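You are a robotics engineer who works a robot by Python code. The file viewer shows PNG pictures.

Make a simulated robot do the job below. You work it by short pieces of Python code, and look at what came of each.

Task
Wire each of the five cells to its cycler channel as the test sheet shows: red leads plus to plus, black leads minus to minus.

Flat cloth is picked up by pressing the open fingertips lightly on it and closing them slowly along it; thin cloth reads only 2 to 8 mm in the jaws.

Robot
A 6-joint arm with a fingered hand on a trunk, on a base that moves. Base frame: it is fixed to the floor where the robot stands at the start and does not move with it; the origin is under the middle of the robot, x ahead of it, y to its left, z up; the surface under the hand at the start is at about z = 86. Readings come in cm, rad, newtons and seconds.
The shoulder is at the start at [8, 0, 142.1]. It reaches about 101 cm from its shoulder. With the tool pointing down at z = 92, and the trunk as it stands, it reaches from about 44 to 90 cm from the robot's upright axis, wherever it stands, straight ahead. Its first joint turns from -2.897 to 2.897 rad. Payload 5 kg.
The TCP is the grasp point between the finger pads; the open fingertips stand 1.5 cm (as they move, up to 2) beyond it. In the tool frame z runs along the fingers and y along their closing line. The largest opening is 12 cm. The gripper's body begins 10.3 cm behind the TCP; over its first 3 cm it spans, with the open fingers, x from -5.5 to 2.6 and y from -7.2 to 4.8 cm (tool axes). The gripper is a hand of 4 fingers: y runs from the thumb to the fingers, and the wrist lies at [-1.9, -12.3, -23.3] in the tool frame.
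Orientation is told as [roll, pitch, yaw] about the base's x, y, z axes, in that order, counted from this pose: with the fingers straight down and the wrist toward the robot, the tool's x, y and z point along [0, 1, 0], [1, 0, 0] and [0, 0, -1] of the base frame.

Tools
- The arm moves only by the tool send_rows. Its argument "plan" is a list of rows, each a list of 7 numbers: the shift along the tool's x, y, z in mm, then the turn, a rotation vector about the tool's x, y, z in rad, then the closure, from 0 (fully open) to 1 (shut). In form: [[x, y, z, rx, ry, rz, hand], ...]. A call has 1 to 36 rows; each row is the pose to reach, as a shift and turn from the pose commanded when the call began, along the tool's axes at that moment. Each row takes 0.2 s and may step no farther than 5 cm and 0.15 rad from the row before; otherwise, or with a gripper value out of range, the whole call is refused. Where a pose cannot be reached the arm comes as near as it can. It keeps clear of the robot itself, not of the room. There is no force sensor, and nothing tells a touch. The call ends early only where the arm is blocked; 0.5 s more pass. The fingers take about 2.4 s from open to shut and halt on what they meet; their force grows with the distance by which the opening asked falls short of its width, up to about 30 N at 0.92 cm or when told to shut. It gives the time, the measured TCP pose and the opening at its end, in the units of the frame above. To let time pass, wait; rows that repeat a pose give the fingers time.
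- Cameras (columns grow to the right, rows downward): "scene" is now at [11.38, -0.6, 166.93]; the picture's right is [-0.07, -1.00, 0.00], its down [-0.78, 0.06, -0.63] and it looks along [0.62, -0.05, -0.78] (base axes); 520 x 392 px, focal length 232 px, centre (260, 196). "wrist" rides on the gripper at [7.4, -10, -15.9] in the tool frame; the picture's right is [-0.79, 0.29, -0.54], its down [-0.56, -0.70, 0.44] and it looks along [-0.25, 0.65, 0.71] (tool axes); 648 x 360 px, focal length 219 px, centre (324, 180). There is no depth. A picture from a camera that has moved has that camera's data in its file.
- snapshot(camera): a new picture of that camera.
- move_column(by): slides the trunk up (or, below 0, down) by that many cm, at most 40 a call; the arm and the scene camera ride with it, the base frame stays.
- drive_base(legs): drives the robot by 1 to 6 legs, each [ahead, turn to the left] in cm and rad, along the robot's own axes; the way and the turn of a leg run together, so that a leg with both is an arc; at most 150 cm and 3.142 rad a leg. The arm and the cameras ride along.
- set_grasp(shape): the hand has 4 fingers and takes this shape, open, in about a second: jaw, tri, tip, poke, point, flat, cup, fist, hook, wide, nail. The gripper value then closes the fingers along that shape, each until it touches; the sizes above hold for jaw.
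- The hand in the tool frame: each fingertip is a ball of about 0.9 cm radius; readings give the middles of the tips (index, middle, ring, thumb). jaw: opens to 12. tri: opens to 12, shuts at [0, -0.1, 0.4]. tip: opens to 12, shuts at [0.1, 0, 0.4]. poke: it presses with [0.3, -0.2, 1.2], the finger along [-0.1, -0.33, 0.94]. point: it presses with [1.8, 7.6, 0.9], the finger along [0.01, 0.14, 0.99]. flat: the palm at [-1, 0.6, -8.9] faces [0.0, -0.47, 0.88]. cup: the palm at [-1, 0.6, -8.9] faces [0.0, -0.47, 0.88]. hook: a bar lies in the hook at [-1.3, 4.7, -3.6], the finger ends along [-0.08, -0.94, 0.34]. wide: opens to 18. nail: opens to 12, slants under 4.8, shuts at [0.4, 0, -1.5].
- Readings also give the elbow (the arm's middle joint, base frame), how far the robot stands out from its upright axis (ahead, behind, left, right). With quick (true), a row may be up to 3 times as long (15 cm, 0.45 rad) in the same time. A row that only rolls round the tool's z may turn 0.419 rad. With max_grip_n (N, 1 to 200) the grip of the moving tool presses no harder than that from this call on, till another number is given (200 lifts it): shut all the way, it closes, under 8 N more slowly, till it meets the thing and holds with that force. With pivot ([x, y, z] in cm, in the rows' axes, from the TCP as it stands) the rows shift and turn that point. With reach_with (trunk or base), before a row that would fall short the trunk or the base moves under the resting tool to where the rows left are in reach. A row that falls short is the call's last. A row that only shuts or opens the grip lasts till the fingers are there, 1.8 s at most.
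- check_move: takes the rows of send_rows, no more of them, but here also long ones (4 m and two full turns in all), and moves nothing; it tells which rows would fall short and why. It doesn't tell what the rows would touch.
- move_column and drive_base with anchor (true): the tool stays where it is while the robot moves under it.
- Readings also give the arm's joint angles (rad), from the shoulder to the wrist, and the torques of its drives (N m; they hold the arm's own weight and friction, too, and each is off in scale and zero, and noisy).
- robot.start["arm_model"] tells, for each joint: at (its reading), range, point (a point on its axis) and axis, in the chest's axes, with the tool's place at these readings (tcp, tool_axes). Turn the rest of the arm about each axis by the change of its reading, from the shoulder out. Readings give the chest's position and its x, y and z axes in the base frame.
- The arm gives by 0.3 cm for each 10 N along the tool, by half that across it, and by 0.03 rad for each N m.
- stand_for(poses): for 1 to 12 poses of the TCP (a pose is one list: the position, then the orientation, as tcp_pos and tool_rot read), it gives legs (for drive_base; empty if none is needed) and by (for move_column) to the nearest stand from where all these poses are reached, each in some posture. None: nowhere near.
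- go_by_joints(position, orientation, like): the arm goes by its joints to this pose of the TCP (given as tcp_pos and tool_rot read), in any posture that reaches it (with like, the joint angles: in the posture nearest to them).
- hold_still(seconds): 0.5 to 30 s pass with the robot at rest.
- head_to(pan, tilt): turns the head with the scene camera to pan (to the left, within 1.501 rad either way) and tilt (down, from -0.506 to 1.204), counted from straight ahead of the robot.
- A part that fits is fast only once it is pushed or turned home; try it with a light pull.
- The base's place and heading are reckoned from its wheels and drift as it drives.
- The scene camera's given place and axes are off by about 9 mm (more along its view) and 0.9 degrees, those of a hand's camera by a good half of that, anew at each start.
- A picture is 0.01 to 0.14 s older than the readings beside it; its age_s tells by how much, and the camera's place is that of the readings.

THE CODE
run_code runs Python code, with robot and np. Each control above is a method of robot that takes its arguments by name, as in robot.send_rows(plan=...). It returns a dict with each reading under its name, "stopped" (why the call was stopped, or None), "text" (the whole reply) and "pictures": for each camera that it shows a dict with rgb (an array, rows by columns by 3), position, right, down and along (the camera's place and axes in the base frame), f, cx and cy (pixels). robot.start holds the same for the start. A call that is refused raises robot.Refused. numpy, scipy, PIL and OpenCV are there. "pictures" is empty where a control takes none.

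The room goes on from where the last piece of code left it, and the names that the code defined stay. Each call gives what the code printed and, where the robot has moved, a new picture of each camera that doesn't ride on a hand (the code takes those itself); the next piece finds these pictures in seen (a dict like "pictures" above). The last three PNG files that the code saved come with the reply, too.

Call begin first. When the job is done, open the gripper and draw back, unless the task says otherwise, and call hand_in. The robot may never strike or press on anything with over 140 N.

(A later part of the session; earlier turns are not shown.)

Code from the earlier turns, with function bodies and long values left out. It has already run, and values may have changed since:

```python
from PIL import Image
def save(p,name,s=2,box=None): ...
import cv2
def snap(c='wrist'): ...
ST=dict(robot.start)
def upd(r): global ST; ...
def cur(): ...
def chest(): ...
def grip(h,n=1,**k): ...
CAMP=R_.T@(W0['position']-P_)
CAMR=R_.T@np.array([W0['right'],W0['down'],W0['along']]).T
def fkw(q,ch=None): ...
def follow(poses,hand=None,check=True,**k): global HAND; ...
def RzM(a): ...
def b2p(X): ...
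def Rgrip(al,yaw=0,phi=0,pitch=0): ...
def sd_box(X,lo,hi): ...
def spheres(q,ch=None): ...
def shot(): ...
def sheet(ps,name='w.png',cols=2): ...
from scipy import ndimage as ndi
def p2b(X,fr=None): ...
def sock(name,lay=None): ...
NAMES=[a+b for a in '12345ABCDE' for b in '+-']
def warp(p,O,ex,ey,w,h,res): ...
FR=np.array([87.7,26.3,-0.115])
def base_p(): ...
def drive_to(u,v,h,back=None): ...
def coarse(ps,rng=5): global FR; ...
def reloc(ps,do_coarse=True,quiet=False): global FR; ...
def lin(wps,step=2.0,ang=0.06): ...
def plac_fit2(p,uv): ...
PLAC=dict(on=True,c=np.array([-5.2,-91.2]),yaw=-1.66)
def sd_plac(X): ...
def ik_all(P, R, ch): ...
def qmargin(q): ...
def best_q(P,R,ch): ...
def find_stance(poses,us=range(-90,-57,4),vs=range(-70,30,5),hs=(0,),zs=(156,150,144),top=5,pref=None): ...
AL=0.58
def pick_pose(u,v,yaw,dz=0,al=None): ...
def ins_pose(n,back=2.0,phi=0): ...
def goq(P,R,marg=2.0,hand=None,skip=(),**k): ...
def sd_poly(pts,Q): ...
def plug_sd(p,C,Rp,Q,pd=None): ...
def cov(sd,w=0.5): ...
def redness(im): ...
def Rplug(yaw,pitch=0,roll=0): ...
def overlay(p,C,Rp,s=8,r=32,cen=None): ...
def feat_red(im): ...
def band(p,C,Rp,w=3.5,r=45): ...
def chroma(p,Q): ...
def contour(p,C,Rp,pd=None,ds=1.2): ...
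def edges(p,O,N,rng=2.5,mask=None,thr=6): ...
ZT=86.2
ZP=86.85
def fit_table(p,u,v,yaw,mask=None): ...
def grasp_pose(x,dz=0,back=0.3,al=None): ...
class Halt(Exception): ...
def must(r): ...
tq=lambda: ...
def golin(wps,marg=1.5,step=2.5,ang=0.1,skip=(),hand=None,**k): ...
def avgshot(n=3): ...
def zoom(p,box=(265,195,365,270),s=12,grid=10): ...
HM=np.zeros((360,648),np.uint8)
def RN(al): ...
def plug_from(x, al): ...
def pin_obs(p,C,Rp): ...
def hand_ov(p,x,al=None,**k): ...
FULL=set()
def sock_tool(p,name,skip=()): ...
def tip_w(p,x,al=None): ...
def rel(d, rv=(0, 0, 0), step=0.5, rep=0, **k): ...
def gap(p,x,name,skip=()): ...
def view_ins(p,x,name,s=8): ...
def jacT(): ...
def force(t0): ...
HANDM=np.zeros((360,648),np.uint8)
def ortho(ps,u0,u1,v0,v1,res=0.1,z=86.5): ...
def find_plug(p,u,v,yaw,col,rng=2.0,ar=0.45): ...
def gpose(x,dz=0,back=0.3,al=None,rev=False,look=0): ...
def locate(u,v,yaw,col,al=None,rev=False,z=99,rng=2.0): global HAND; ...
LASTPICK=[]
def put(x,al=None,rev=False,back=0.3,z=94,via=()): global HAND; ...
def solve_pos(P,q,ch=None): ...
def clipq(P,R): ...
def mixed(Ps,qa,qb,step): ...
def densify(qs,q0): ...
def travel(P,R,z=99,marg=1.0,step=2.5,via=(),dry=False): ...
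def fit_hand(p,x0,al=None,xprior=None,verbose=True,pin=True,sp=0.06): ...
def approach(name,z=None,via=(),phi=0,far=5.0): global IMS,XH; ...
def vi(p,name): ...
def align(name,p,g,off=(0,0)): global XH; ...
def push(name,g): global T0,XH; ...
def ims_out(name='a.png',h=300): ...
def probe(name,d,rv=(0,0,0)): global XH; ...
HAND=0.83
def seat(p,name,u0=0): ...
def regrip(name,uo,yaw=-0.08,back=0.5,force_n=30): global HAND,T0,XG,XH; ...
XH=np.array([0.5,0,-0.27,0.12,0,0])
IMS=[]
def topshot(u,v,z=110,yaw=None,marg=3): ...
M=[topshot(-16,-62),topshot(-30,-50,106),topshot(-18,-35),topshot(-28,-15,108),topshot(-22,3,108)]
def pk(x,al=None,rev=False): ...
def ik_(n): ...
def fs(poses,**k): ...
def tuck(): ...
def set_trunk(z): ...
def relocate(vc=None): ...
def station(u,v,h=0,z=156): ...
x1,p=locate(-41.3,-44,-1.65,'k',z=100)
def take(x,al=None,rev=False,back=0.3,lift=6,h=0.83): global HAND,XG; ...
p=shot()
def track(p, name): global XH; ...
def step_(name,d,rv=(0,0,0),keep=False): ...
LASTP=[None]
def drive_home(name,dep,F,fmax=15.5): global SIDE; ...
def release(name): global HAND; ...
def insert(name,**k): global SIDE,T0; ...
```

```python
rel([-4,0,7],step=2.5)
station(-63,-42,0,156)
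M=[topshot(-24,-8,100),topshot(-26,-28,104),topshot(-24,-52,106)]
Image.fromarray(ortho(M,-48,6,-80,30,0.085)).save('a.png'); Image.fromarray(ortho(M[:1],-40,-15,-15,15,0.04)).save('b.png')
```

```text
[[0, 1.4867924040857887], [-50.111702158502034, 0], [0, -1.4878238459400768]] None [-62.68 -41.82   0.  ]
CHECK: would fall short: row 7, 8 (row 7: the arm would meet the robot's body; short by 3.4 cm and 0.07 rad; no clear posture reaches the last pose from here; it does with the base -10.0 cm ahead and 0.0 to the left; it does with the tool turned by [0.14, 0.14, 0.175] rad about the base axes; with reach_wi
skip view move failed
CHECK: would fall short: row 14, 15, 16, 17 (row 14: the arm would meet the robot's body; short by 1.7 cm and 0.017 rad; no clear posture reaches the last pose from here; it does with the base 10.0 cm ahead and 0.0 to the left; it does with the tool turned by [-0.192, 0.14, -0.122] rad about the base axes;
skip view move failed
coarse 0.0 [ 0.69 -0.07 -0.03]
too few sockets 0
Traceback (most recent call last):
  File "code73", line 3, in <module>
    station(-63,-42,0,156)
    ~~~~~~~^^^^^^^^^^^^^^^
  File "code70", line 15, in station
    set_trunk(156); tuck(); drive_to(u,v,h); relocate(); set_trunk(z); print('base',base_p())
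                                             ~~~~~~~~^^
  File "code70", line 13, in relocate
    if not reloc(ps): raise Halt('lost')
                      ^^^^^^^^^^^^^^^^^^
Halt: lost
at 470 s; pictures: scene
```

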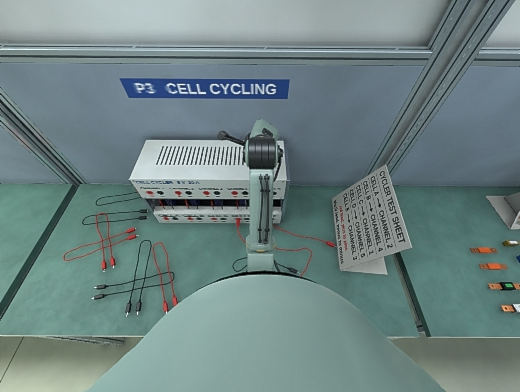

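```python
def relocate(umax=-14):
    b=base_p(); c=[]
    for u in (umax,umax-4,umax-8):
      for v in (-45,-35,-25,-15,-5,5):
        for yaw in (0.2,0.6,1.0):
          for al in (0.45,0.7):
            for z in (104,112):
                P,R=p2b([u,v,z]),Rgrip(al,yaw); q=best_q(P,R,chest())
                if q is None or qmargin(q)<0.6: continue
                cp=P+R@CAMP; Rc=R@CAMR; n=0
                for nm in NAMES:
                    if nm in FULL: continue
                    X=p2b(sock(nm))-cp; Y=Rc.T@X; uv=Y[:2]/Y[2]*218.9+[324,180]
                    if Y[2]>5 and 15<uv[0]<633 and 15<uv[1]<345 and not HANDM[int(uv[1]),int(uv[0])]: n+=(X@RzM(FR[2])[:,0])/np.linalg.norm(X)*min(1,35/np.linalg.norm(X))
                c.append((n,u,v,z,al,yaw))
    c.sort(reverse=True); ps=[]; used=[]
    for n,u,v,z,al,yaw in c[:60]:
        if any(abs(v-a)<8 and abs(yaw-b_)<0.3 for a,b_ in used): continue
        try: travel(p2b([u,v,z]),Rgrip(al,yaw),z=z,marg=3,step=4); ps.append(shot()); used.append((v,yaw))
        except Halt as e: continue
        if len(ps)==2: break
    if not ps or not reloc(ps): raise Halt('lost')
relocate(); print(base_p())
M=[topshot(-24,-8,100),topshot(-24,-28,104),topshot(-20,-52,106)]
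Image.fromarray(ortho(M,-48,6,-80,30,0.085)).save('a.png'); Image.fromarray(ortho(M[:1],-40,-15,-15,15,0.04)).save('b.png')
```

```text
coarse 23.2 [0.16 0.03 0.01]
reloc n 31 rms 0.05 dFR [0.427, 0.653, 0.005]
[-63.26 -42.19  -0.  ]
at 488 s; pictures: scene, a.png, b.png
```

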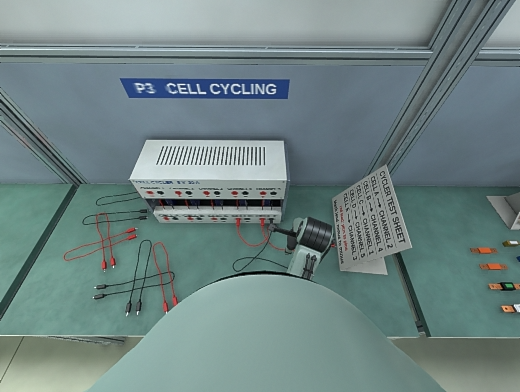

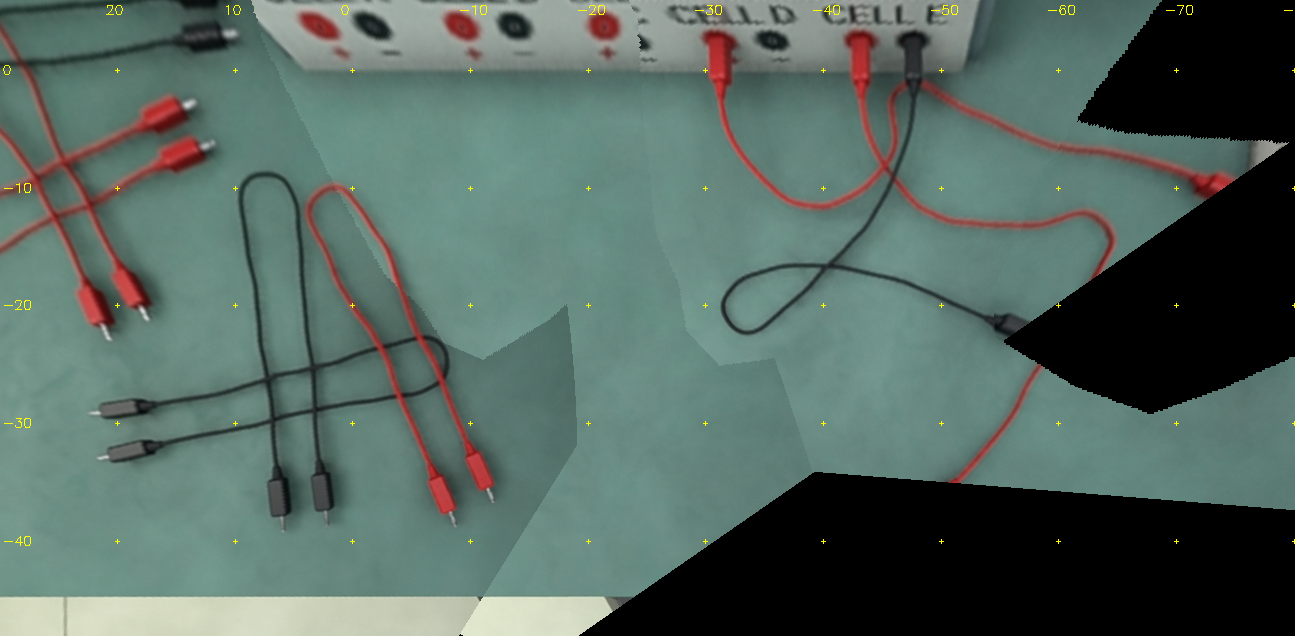

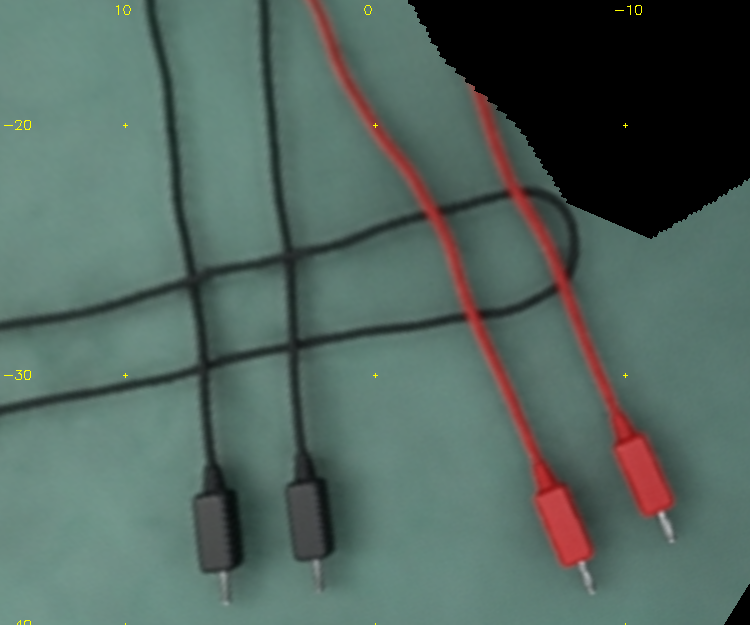

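```python
def loc(u,v,yaw,col,**k):
    x,p=locate(u,v,yaw,col,**k); Image.fromarray(overlay(p,p2b([x[0],x[1],ZP]),Rplug(x[2]),s=4,r=50)).save('c.png'); return x
x3=loc(-33.9,-10.7,3.55,'r',z=98); take(x3)
insert('C+',z=100,via=[[-26,-18,102]])
```

```text
plug [-33.84 -10.55   3.56] score 1.39 edges 48 0.12
gap 0.84 0.86 XG [ 0.6   0.09 -0.72] [0.2, 1.28, 0.47] [0.1, -1.45, 0.39]
  inhand [ 0.398  0.107 -0.68   0.029  0.025 -0.004] nE 17 9 rms 0.18 yaw_f 0.044 mid [ 0.363  0.135 -0.271]
far [ 5.21 -0.12  0.09] ['B-', 'C+', 'C-', 'D-']
  inhand [ 0.536 -0.156 -0.651  0.031  0.021  0.006] nE 16 9 rms 0.69 yaw_f 0.044 mid [ 0.363  0.135 -0.271]
near [1.19 0.1  0.1 ] ['B-', 'C+', 'C-', 'D-']
  d [1.1, 0.0, 0.0] depth 0.37 tcp [ -2.79 -21.62  90.98] F [-1.  1.  0.] yp [ 0.05 -0.  ] fx 0.26 0.18 
  d [0.4, 0.0, -0.03] depth 0.46 tcp [ -2.82 -21.67  91.1 ] F [1. 1. 2.] yp [0.05 0.04] fx 0.17 0.15 
  d [0.4, 0.0, -0.03] depth 0.70 tcp [ -2.5  -21.75  90.88] F [5. 1. 0.] yp [0.05 0.02] fx 0.22 0.15 
  d [0.4, 0.09, -0.03] depth 0.85 tcp [ -2.32 -21.72  90.92] F [9. 1. 0.] yp [0.05 0.02] fx 0.22 0.15 
  d [0.4, 0.09, -0.03] depth 1.60 tcp [ -1.84 -21.67  90.79] F [9. 2. 1.] yp [ 0.04 -0.03] fx 0.22 0.15 
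  d [0.4, 0.0, -0.03] depth 1.60 tcp [ -1.71 -21.61  90.83] F [13.  1.  1.] yp [ 0.07 -0.03] fx 0.22 -0.08 
  d [0.4, 0.0, -0.03] depth 1.60 tcp [ -1.66 -21.56  90.75] F [17.  1. -0.] yp [ 0.08 -0.04] fx 0.22 -0.2 
SEAT C+ [-0.08  0.   -0.   -0.    0.    0.  ] 33
at 534 s; pictures: scene, c.png, b.png, a.png
```

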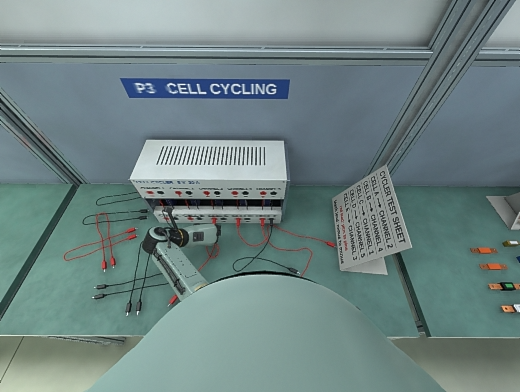

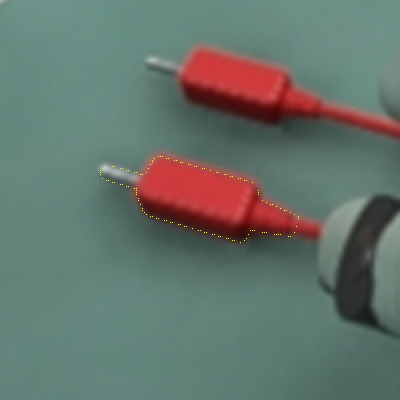

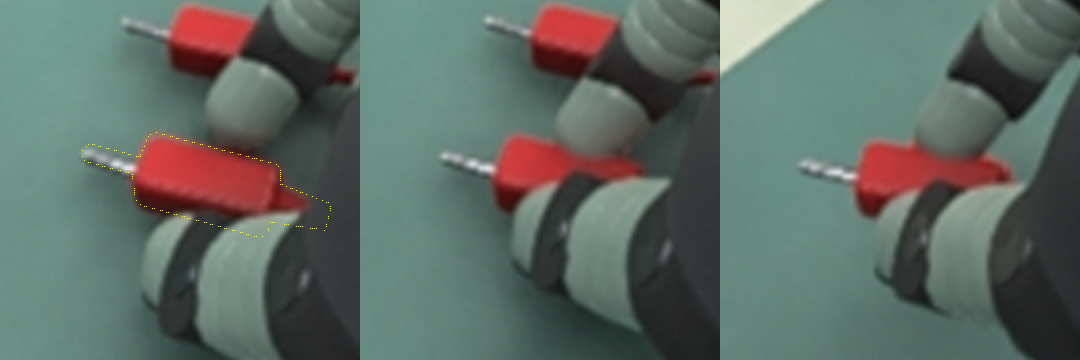

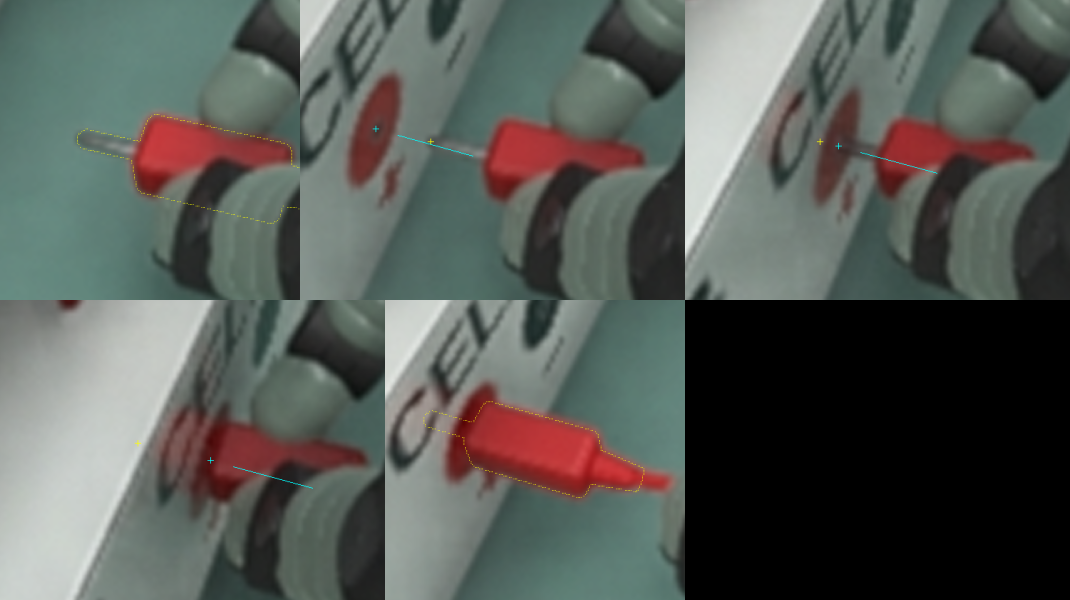

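```python
rel([-3,0,6],step=2.5)
x4=loc(-35.7,2.6,3.2,'k',z=100); take(x4,lift=9)
travel(p2b([-24,-8,102]),Rgrip(AL,1.6),z=102); p=shot(); save(p,'w.png',1.5); S=snap('scene'); save(S,'s.png',4,(50,190,330,345))
```

```text
plug [-35.59   2.36   3.28] score 1.15 edges 50 0.24
gap 0.83 0.85 XG [ 0.86  0.11 -0.67] [0.22, 1.33, 0.48] [0.14, -1.39, 0.44]
at 560 s; pictures: scene, b.png, w.png, s.png
```

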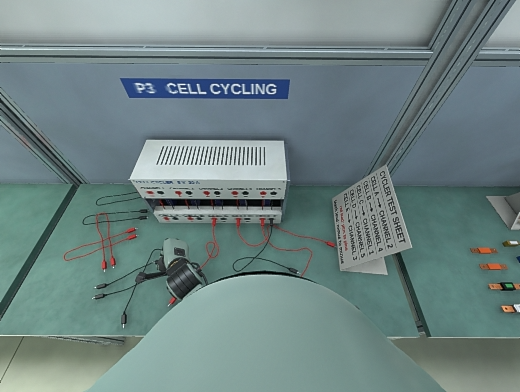

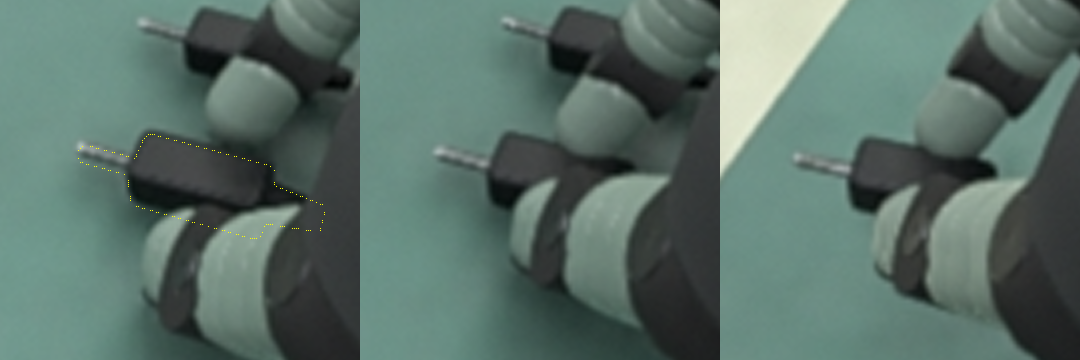

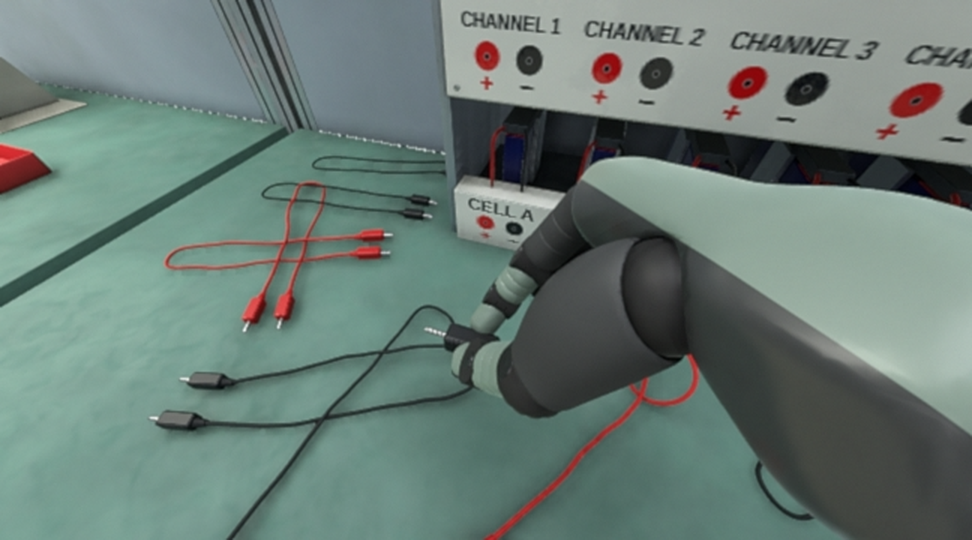

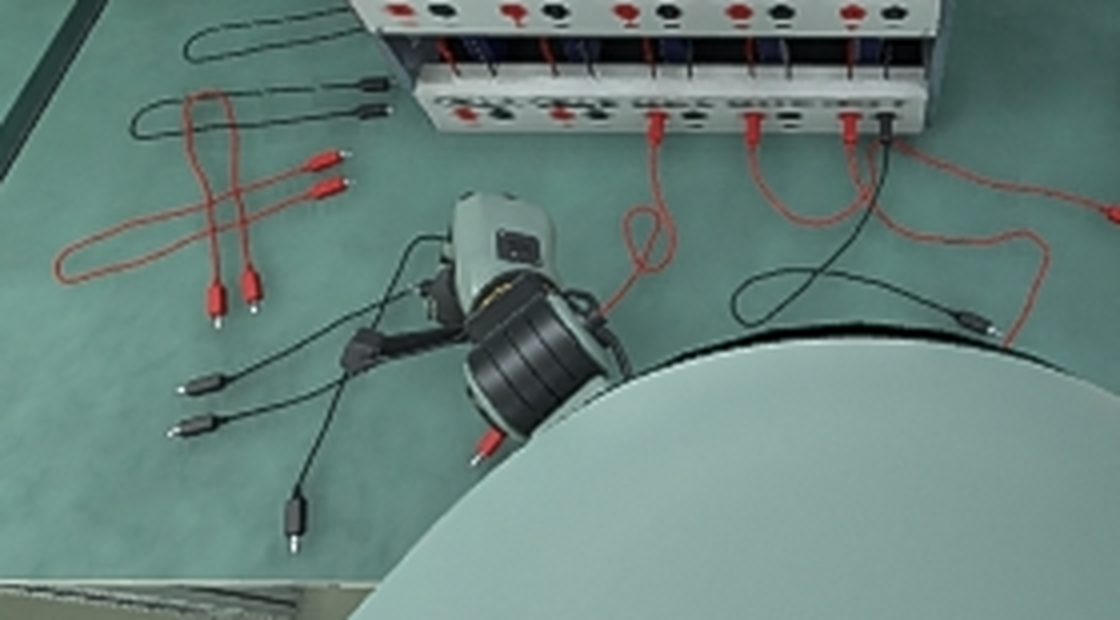

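```python
golin([(p2b([-20,-26,102]),Rgrip(AL,1.5))],step=1.5); p=shot(); save(p,'w.png',1.5); S=snap('scene'); save(S,'s.png',4,(50,190,330,345)); print(ST['finger_gap'])
```

```text
CHECK: would fall short: row 4, 5, 6, 7, 8, 9, 10, 11, 12, 13 (row 4: the arm would meet the robot's body; short by 0.9 cm and 0.0 rad; the last pose is in reach with the trunk moved by -15.0 cm; with reach_with the robot looks for a place from which the rows are in reach)
fingertips at the last pose, as n
Traceback (most recent call last):
  File "code77", line 2, in <module>
    golin([(p2b([-20,-26,102]),Rgrip(AL,1.5))],step=1.5); p=shot(); save(p,'w.png',1.5); S=snap('scene'); save(S,'s.png',4,(50,190,330,345)); print(ST['finger_gap'])
    ~~~~~^^^^^^^^^^^^^^^^^^^^^^^^^^^^^^^^^^^^^^^^^^^^^^^
  File "code49", line 9, in golin
    return must(follow(ps,hand=hand,**k))
  File "code47", line 4, in must
    if r is None or r is False or (isinstance(r,dict) and r['stopped']): raise Halt('move failed')
                                                                         ^^^^^^^^^^^^^^^^^^^^^^^^^
Halt: move failed
at 560 s; pictures: scene
```

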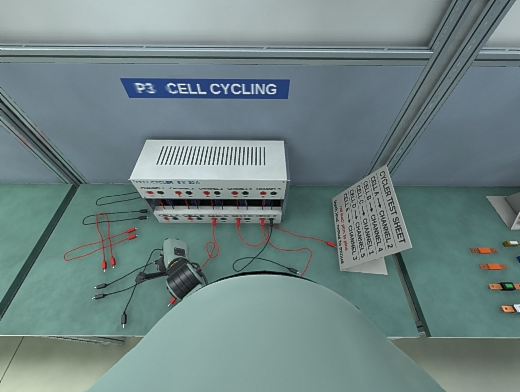

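```python
golin([(p2b([-15,-14,103]),Rgrip(AL,0.9)),(p2b([-13,-28,102]),Rgrip(AL,0.2))],step=1.5); p=shot(); save(p,'w.png',1.5); S=snap('scene'); save(S,'s.png',4,(50,190,330,345)); print(ST['finger_gap'])
```

```text
1.07
at 565 s; pictures: scene, w.png, s.png
```

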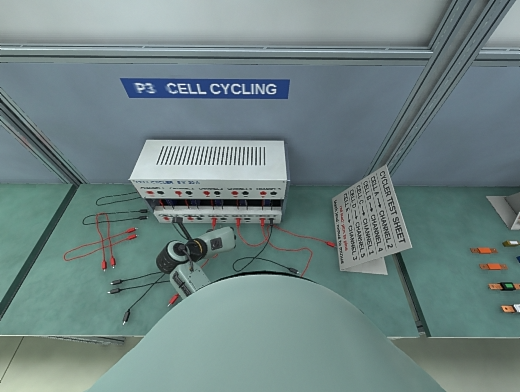

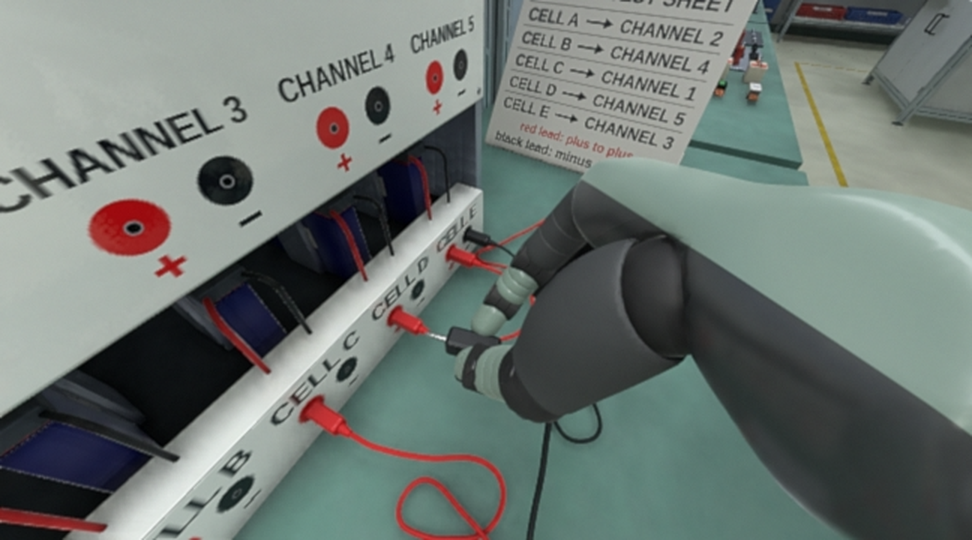

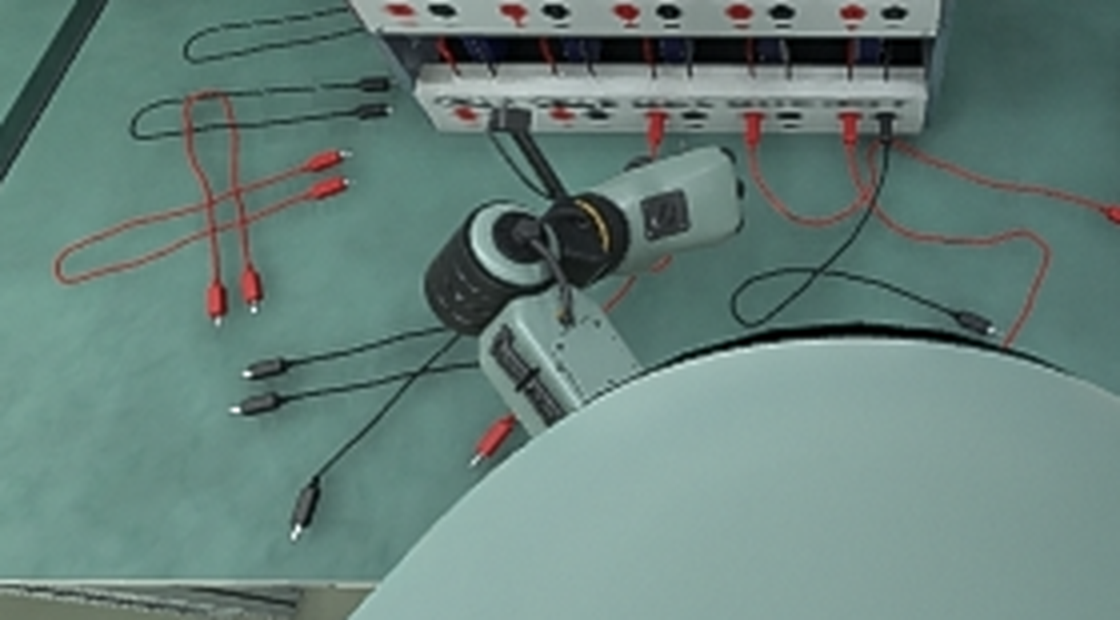

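```python
u=insert('D-',z=100)
if u is not False:
    rel([-4,0,7],step=2.5)
    M=[topshot(-18,-35,108),topshot(-22,-14,104),topshot(-24,2,104)]
    Image.fromarray(ortho(M,-48,4,-60,35,0.075)).save('b.png')
```

```text
inhand [ 0.891 -0.136 -0.541 -0.175 -0.075  0.114] nE 22 9 rms 0.73 yaw_f -0.075 mid [ 0.484  0.055 -0.209]
far [ 5.21  0.84 -0.28] ['D-']
  inhand [ 0.79  -0.008 -0.604 -0.114 -0.054  0.049] nE 21 9 rms 0.47 yaw_f -0.013 mid [ 0.403  0.055 -0.25 ]
near [ 1.35 -0.29 -0.06] ['D-']
  inhand [ 0.725  0.019 -0.565 -0.006 -0.089  0.053] nE 18 7 rms 0.53 yaw_f 0.017 mid [ 0.363  0.09  -0.253]
near [ 1.07 -0.3   0.02]
  d [1.03, 0.0, 0.0] depth 0.33 tcp [ -3.25 -36.91  90.83] F [2. 2. 1.] yp [-0.01 -0.05] fx 0.16 0.09 
  d [0.4, 0.0, -0.03] depth 0.50 tcp [ -2.98 -36.95  90.74] F [ 7.  3. -1.] yp [ 0.02 -0.03] fx 0.16 0.02 
  d [0.4, 0.09, -0.03] depth 0.48 tcp [ -2.84 -37.03  90.81] F [12.  4. -0.] yp [ 0.04 -0.04] fx 0.16 -0.01 
  d [0.1, 0.25, 0.0] depth 0.70 tcp [ -2.73 -36.67  90.74] F [10.  2.  1.] yp [-0.03 -0.05] fx 0.16 0.15 
  d [0.15, 0.2, 0.0] depth 1.04 tcp [ -2.52 -36.57  90.64] F [10.  4. -1.] yp [-0.04 -0.07] fx 0.16 0.25 
  d [0.15, 0.0, -0.25] depth 1.19 tcp [ -2.45 -36.48  90.61] F [11.  2. -4.] yp [-0.07 -0.05] fx 0.2 0.22 
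  d [0.1, 0.0, 0.45] depth 1.68 tcp [ -2.21 -36.47  90.81] F [6. 2. 3.] yp [-0.01 -0.16] fx 0.2 0.22 
  d [0.35, -0.1, 0.0] depth 1.65 tcp [ -2.09 -36.48  90.89] F [12.  2.  2.] yp [-0.02 -0.12] fx 0.2 0.22 
  d [0.35, -0.1, 0.0] depth 1.69 tcp [ -1.99 -36.5   90.83] F [17. -1.  2.] yp [-0.02 -0.06] fx 0.17 0.03 
SEAT D- [-0.09 -0.01  0.01  0.01  0.01  0.16] 33
at 600 s; pictures: scene, a.png, b.png
```

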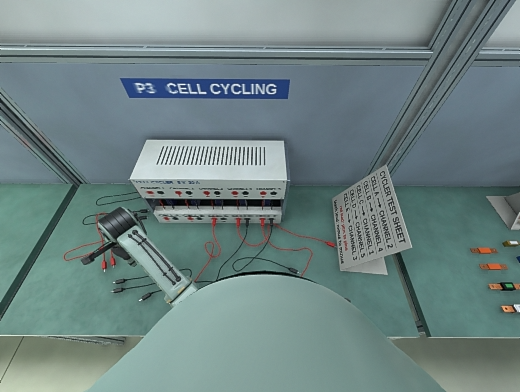

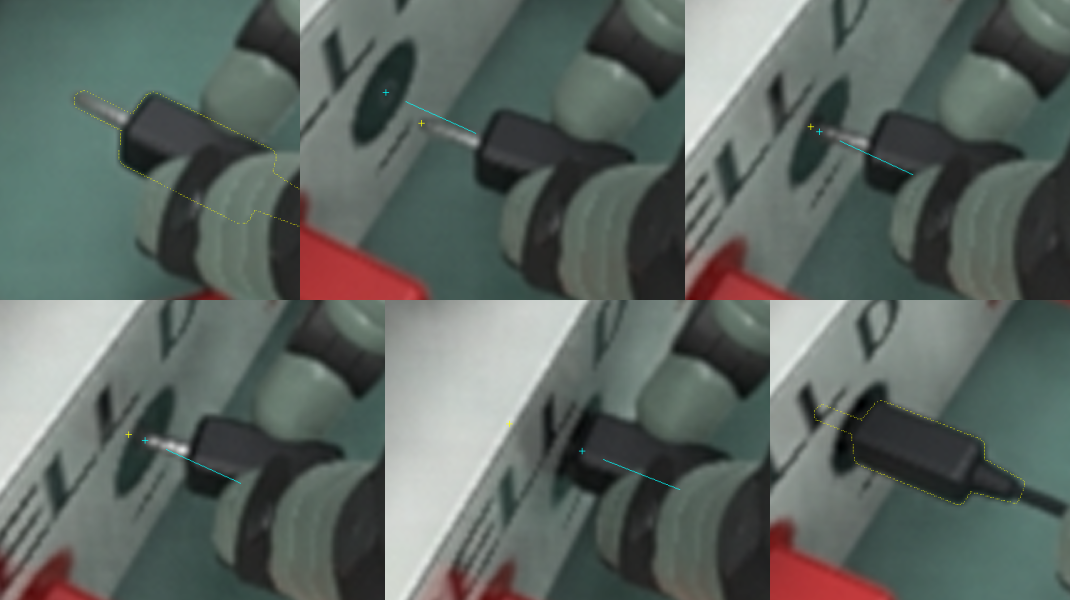

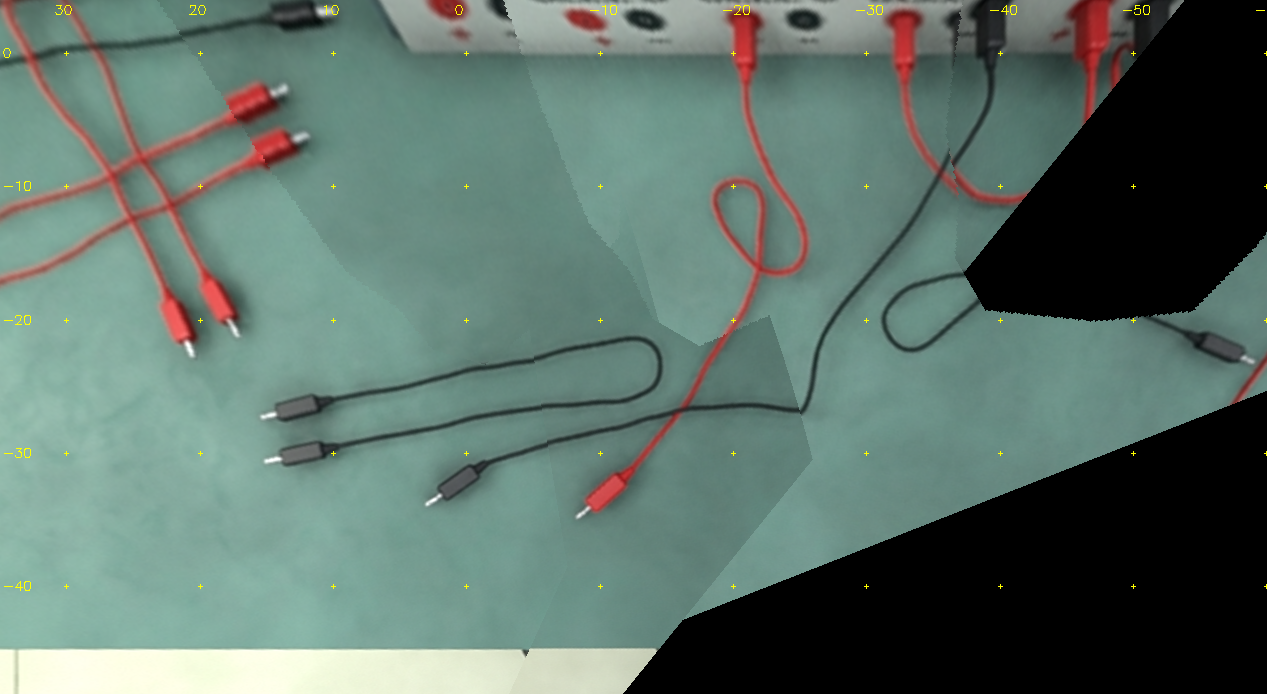

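```python
for n in ('5-','5+','3-','C-'):
    for P,R in ik_(n): q=best_q(P,R,chest()); print(n,q,round(qmargin(q),2))
for P,R in pk([-32.2,0.5,2.15])+pk([-26.5,12.6,1.75]): q=best_q(P,R,chest()); print(q,round(qmargin(q),2))
```

```text
5- [-0.18  0.09  0.    1.96 -0.74 -1.59  1.76] 1.65
5- [-0.22 -0.07  0.    2.14 -0.75 -1.63  1.77] 1.42
5+ [-0.28  0.12  0.    1.93 -0.78 -1.65  1.82] 1.43
5+ [-0.34 -0.04  0.    2.11 -0.8  -1.7   1.84] 1.21
3- [-0.64  0.3   0.    1.68 -0.88 -1.84  2.09] 0.66
3- [-0.74  0.17  0.    1.85 -0.92 -1.94  2.11] 0.25
C- [-0.64  0.3   0.    1.1  -0.85 -1.46  2.53] 1.87
C- [-0.74  0.14  0.    1.31 -0.83 -1.57  2.55] 1.74
[-0.84 -0.13  0.    1.54  0.46 -0.66  0.2 ] 1.01
[-0.67 -0.17  0.    1.71  0.53 -0.85  0.08] 0.69
[-1.1   0.15  0.    1.22 -0.39 -0.59  1.35] 1.13
[-1.01  0.02  0.    1.52 -0.23 -0.72  1.14] 1.57
at 600 s; pictures: none, as the robot has not moved
```

```python
x5=loc(-32.2,0.5,2.15,'k',z=98); take(x5)
u=insert('5-',z=104,via=[[-20,-14,106],[-14,-32,110]])
```

```text
plug [-32.11   0.8    2.19] score 1.01 edges 48 0.24
Traceback (most recent call last):
  File "code81", line 2, in <module>
    x5=loc(-32.2,0.5,2.15,'k',z=98); take(x5)
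  File "code75", line 3, in loc
    x,p=locate(u,v,yaw,col,**k); Image.fromarray(overlay(p,p2b([x[0],x[1],ZP]),Rplug(x[2]),s=4,r=50)).save('c.png'); return x
        ~~~~~~^^^^^^^^^^^^^^^^^
  File "code58", line 39, in locate
    travel(*gpose(x,4.5,0,al,rev,look=5.5),z=z); p=avgshot(2); x=find_plug(p,*x,col,rng=rng)
                                                                 ~~~~~~~~~^^^^^^^^^^^^^^^^^^
  File "code58", line 19, in find_plug
    Image.fromarray(overlay(p,p2b([x[0],x[1],ZP]),Rplug(x[2]),s=5,r=70)).save('a.png'); raise Halt('plug not found well %s'%best[1])
                                                                                        ^^^^^^^^^^^^^^^^^^^^^^^^^^^^^^^^^^^^^^^^^^^^
Halt: plug not found well [-32.62   0.7    2.  ]
at 604 s; pictures: scene, a.png
```

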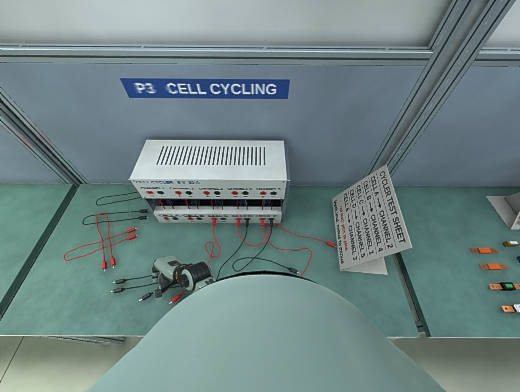

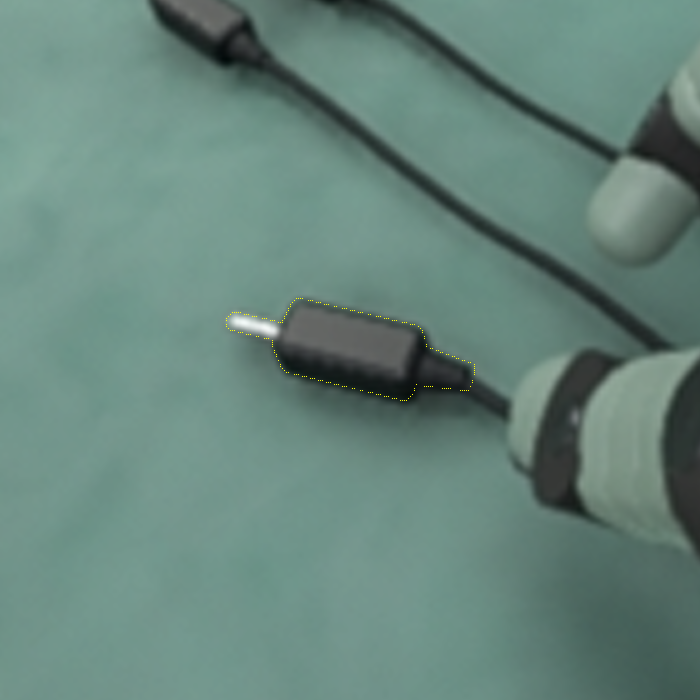

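```python
def find_plug(p,u,v,yaw,col,rng=2.0,ar=0.45):
    res=0.06; n=int((rng+3.5)/res)*2+1; best=(-9,None)
    def box(x0,x1,w):
        k=np.zeros((int(2.2/res)*2+1,int(3.1/res)*2+1),np.float32); X,Y=np.meshgrid((np.arange(k.shape[1])-k.shape[1]//2)*res,(np.arange(k.shape[0])-k.shape[0]//2)*res)
        k[(X>x0)&(X<x1)&(np.abs(Y)<w)]=1; return k
    body=box(-1.4,1.4,0.7); ring=box(-1.9,2.1,1.4)-box(-2.5,1.65,0.95); ring[ring<0]=0; rel_=box(-2.7,-1.6,0.25); pin=box(1.8,2.8,0.15)
    for a in np.arange(-ar,ar+.01,0.05):
        Rp=Rplug(yaw+a); im=warp(p,p2b([u,v,ZP]),Rp[:,0],-Rp[:,1],n,n,res).astype(np.float32); valid=im.sum(-1)>0; G=np.median(im[...,1][valid])
        gray=np.clip(1.3-(im[...,1]-im[...,0])/(im[...,1]+10)/0.16,0,1)*(im[...,0]<im[...,1]+15)*valid
        f=np.clip((im[...,0]-im[...,1])/50,0,1) if col=='r' else np.clip((0.9*G-im[...,1])/(0.15*G),0,1)*gray
        sc=cv2.filter2D(f.astype(np.float32),-1,body/body.sum()-ring/ring.sum()+0.3*rel_/rel_.sum())+0.25*cv2.filter2D((gray*(1-f)).astype(np.float32),-1,pin/pin.sum())
        X,Y=np.meshgrid((np.arange(n)-n//2)*res,(np.arange(n)-n//2)*res); sc=np.where(np.hypot(X,Y)<rng,sc-0.03*(X*X+Y*Y)/rng,-9)
        i=np.unravel_index(sc.argmax(),sc.shape)
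        if sc[i]>best[0]: c=b2p(p2b([u,v,ZP])+Rp[:,0]*X[i]-Rp[:,1]*Y[i]); best=(sc[i],np.array([c[0],c[1],yaw+a]))
    x,nE,e=fit_table(p,*best[1],mask=HANDM)
    print('plug',x,'score',round(float(best[0]),2),'edges',nE,round(e,2))
    if best[0]<0.6 or nE<18 or e>0.4 or np.linalg.norm(x[:2]-best[1][:2])>0.5: 
        Image.fromarray(overlay(p,p2b([x[0],x[1],ZP]),Rplug(x[2]),s=5,r=70)).save('a.png'); raise Halt('plug not found well %s'%best[1])
    return x
x5=find_plug(avgshot(2),-32.2,0.5,2.15,'k'); take(x5)
u=insert('5-',z=104,via=[[-20,-14,106],[-14,-32,110]])
```

```text
plug [-32.11   0.8    2.19] score 1.31 edges 48 0.26
gap 0.85 0.93 XG [ 0.55  0.24 -0.77] [0.35, 1.32, 0.57] [0.03, -1.47, 0.24]
  inhand [ 0.511 -0.167 -0.691  0.04  -0.012  0.014] nE 17 9 rms 0.68 yaw_f 0.115 mid [ 0.438  0.125 -0.203]
far [ 5.26  0.25 -0.19] ['5+', '5-']
  inhand [ 0.531 -0.245 -0.692  0.032 -0.003  0.022] nE 16 4 rms 0.94 yaw_f 0.115 mid [ 0.438  0.125 -0.203]
near [1.2  0.03 0.02] ['5+', '5-']
  d [1.1, 0.0, 0.0] depth 0.39 tcp [ -3.05 -47.36 110.46] F [1. 3. 2.] yp [ 0.06 -0.01] fx 0.63 0.2 
  d [0.4, 0.0, -0.03] depth 0.53 tcp [ -2.7  -47.19 110.56] F [ 4. -1. -1.] yp [0.02 0.02] fx 0.23 0.26 
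  d [0.4, 0.09, -0.03] depth 0.72 tcp [ -2.43 -47.04 110.44] F [ 8.  1. -1.] yp [0.03 0.01] fx 0.23 0.1 
  d [0.4, 0.09, -0.03] depth 0.70 tcp [ -2.39 -47.17 110.59] F [15.  1. -3.] yp [0.04 0.  ] fx 0.21 0.1 
  d [0.1, 0.25, 0.0] depth 0.79 tcp [ -2.4  -47.08 110.55] F [15.  4. -2.] yp [0.04 0.01] fx 0.19 0.07 
  d [0.15, 0.2, 0.0] depth 0.79 tcp [ -2.16 -46.98 110.53] F [16.  7. -1.] yp [0.07 0.  ] fx 0.19 -0.08 
  d [0.15, 0.0, -0.25] depth 1.67 tcp [ -1.78 -46.95 110.38] F [11.  6. -4.] yp [ 0.07 -0.01] fx 0.19 0.01 
  d [0.35, -0.1, 0.0] depth 1.65 tcp [ -1.66 -47.   110.33] F [14.  5. -3.] yp [ 0.08 -0.01] fx 0.19 -0.11 
  d [0.35, -0.1, 0.0] depth 1.48 tcp [ -1.47 -46.96 110.49] F [18.  4. -2.] yp [0.09 0.  ] fx 0.19 -0.2 
SEAT 5- [-0.08  0.01 -0.   -0.01 -0.    0.11] 33
at 640 s; pictures: scene, b.png, a.png
```

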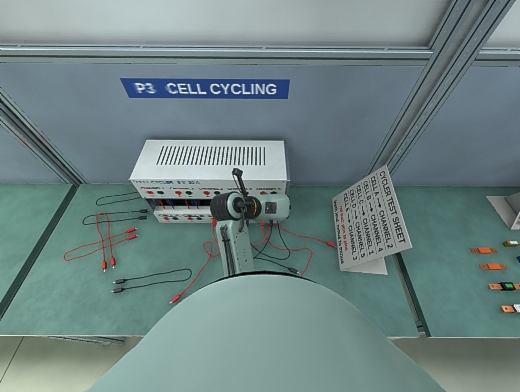

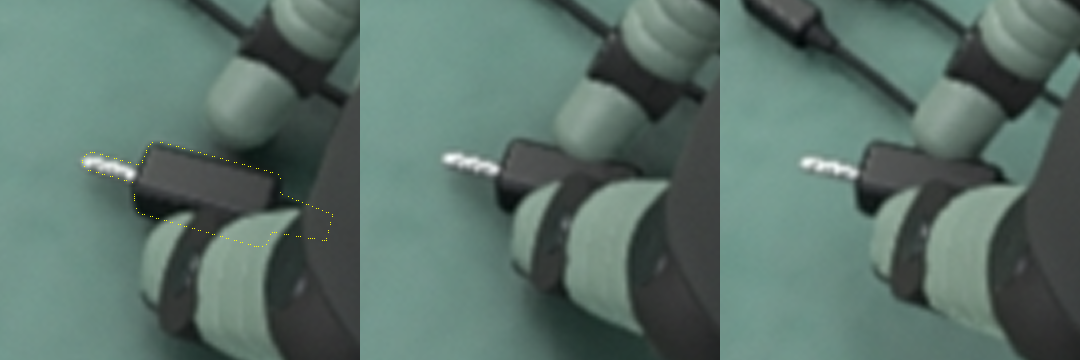

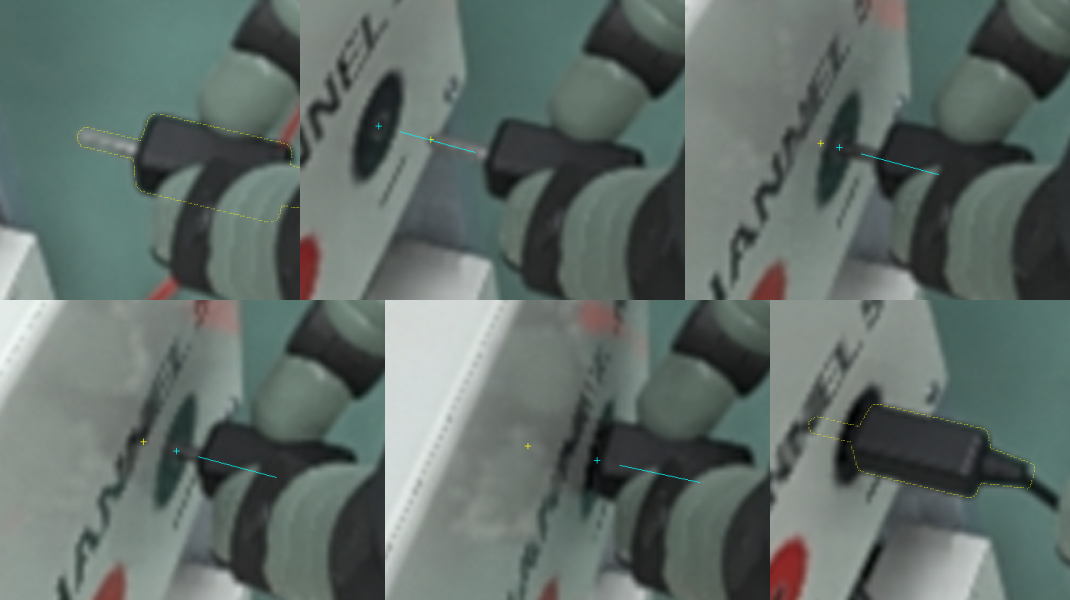

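```python
def clear(q,ch=None,skip=()):
    X,r_,n=spheres(q,ch); m=np.array([a not in skip for a in n])
    D={'table':sd_box(X,[-45,-300,ZT-3],[30,300,ZT]),'cycler':sd_box(X,[0,-53,ZT],[21,5.8,116.5]),'wall':22.3-X[:,0]}
    if PLAC['on']: D['plac']=sd_plac(X)
    up=[sock(a) for a in FULL if a[0] in '12345']
    if up:
        d=np.min([sd_box(X,[-7,s[1]-0.7,95],[0,s[1]+0.7,110.4]) for s in up],0); D['leads']=np.where([a in('tip','fing') for a in n],d+2.5,d+1)
    o={}
    for k,d in D.items():
        e=np.where(m,d-r_,99); i=e.argmin(); o[k]=(round(float(e[i]),1),n[i])
    return o
def drive_home(name,dep,F,fmax=15.5):
    global SIDE
    for k in range(9):
        if F[0]>fmax or (F[0]>12 and dep<1.1): break
        dep,F=step_(name,[0.4,0.09 if F[0]>3 and dep<1.1 else 0,-0.07 if F[0]>3 and dep<1.1 else -0.02],keep=False)
        if dep<0.3 and F[0]>8 or abs(XH[4]-XG[4])>0.35: print('MISS'); return False
    if dep<1.25:
        IMS.append(vi(LASTP[0],name))
        for d,rv in (([0.1,0.25,0],[0,0,-0.03]),([0.15,0.1,-0.25],[0,0,0]),([0.15,0.15,0],[0,0,-0.02]),([0.1,0,0.45],[0,0,0]),([0.1,-0.4,-0.2],[0,0,0]),([0,-0.4,0],[0,0,0.03])):
            if F[0]>18: d=[0]+d[1:]
            dep,F=step_(name,d,rv)
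            if dep>1.25: break
        for k in range(3):
            if dep<1.25 or F[0]>14.5: break
            dep,F=step_(name,[0.35,-0.1,0])
    IMS.append(vi(LASTP[0],name)); return True
rel([-6,3,3],step=2.5)
x6=loc(-26.5,12.6,1.75,'k',z=104); take(x6)
u=insert('C-',z=100,via=[[-18,-5,102],[-14,-22,100]])
```

```text
plug [-26.87  12.65   1.82] score 1.3 edges 51 0.28
gap 0.75 0.75 XG [ 0.7  -0.01 -0.75] [0.23, 1.32, 0.43] [0.14, -1.38, 0.47]
  inhand [ 0.548 -0.036 -0.688 -0.008  0.024  0.02 ] nE 18 9 rms 0.33 yaw_f -0.031 mid [ 0.429  0.09  -0.245]
far [5.32 0.16 0.18] ['C-']
  inhand [ 0.664 -0.162 -0.675 -0.001  0.023  0.035] nE 17 9 rms 0.71 yaw_f -0.014 mid [ 0.453  0.135 -0.253]
near [1.16 0.06 0.09] ['C-']
  d [1.08, 0.0, 0.0] depth 0.09 tcp [ -3.28 -25.59  91.2 ] F [ 8.  2. -2.] yp [0.07 0.02] fx 0.24 0.0 
  d [0.4, 0.09, -0.07] depth 0.07 tcp [ -3.27 -25.59  91.01] F [13.  4. -2.] yp [ 0.09 -0.  ] fx 0.24 -0.09 
MISS
still holding
at 667 s; pictures: scene, c.png, b.png, a.png
```

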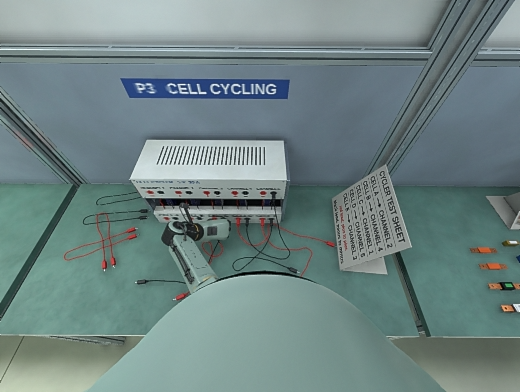

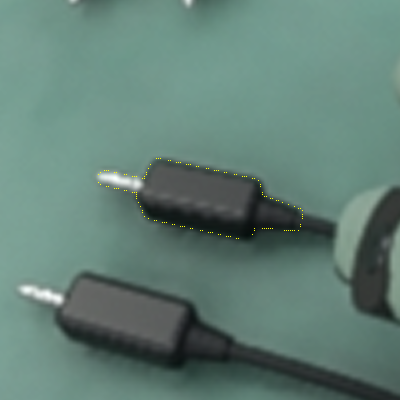

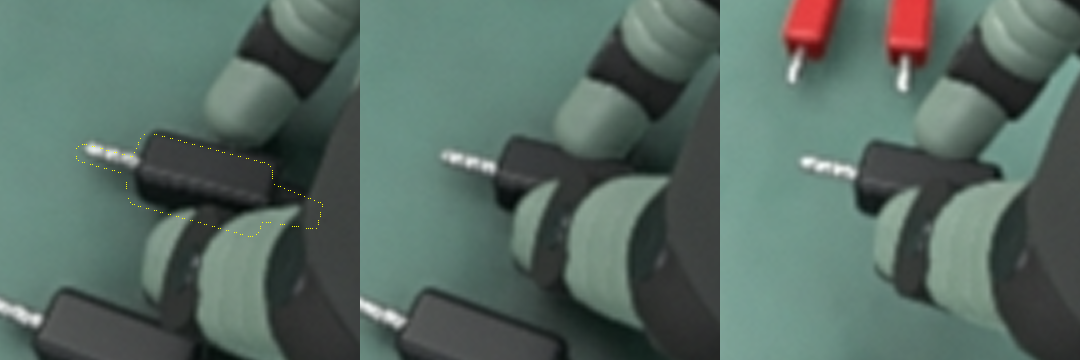

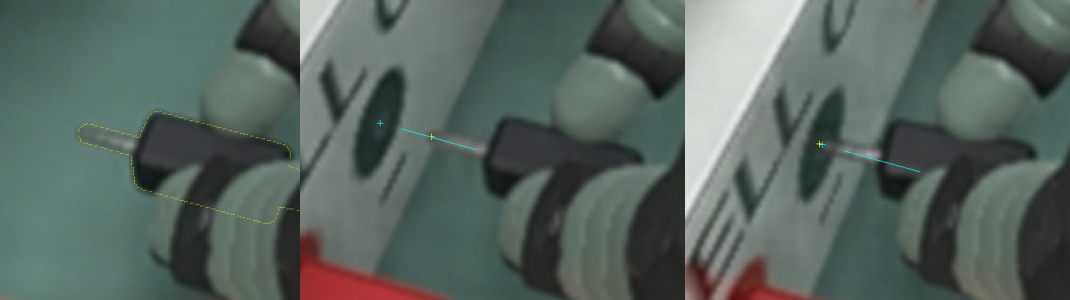

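```python
def retry(name,dz=0,back=1.9):
    global XH,T0,XG,IMS
    IMS=[]; must(rel([-back,0,0])); XG[2]+=dz
    try:
        p=avgshot(2); XH=fit_hand(p,XH,xprior=XG,sp=0.03); g,_=gap(p,XH,name); print('g',g); p,g=align(name,p,g); T0=tq()
        must(rel(np.r_[g[0]*0.5,g[1:]])); dep,F=step_(name,[g[0]*0.5+0.5,0,0],keep=True)
        if dep<0.2 and F[0]>5 or not drive_home(name,dep,F): print('still holding'); return False
        u=release(name); FULL.add(name); return u
    finally: ims_out()
u=retry('C-',dz=0.2)
```

```text
inhand [ 0.562  0.045 -0.498 -0.064 -0.019  0.021] nE 19 6 rms 0.67 yaw_f -0.053 mid [ 0.532  0.075 -0.183]
g [ 0.9  -0.05 -0.3 ]
  inhand [ 0.465  0.053 -0.519 -0.039 -0.013  0.019] nE 16 9 rms 0.34 yaw_f 0.031 mid [ 0.415  0.055 -0.242]
near [1.27 0.   0.07] ['C-']
  d [1.13, 0.0, 0.0] depth 0.22 tcp [ -3.04 -25.52  90.78] F [2. 1. 0.] yp [ 0.   -0.05] fx 0.24 0.18 
  d [0.4, 0.0, -0.02] depth 0.64 tcp [ -2.72 -25.61  90.75] F [4. 2. 0.] yp [-0.01 -0.02] fx 0.24 0.18 
  d [0.4, 0.09, -0.07] depth 0.82 tcp [ -2.6  -25.4   90.63] F [8. 2. 0.] yp [-0.   -0.02] fx 0.24 0.11 
  d [0.4, 0.09, -0.07] depth 0.91 tcp [ -2.39 -25.45  90.72] F [11.  3. -2.] yp [ 0.   -0.04] fx 0.24 0.11 
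  d [0.4, 0.09, -0.07] depth 1.59 tcp [ -1.89 -25.46  90.68] F [12.  5. -3.] yp [ 0.   -0.04] fx 0.24 0.11 
  d [0.4, 0.0, -0.02] depth 1.53 tcp [ -1.89 -25.4   90.81] F [18.  4. -4.] yp [ 0.05 -0.04] fx 0.17 -0.06 
SEAT C- [-0.09 -0.05  0.02 -0.01 -0.    0.09] 34
at 684 s; pictures: scene, a.png
```

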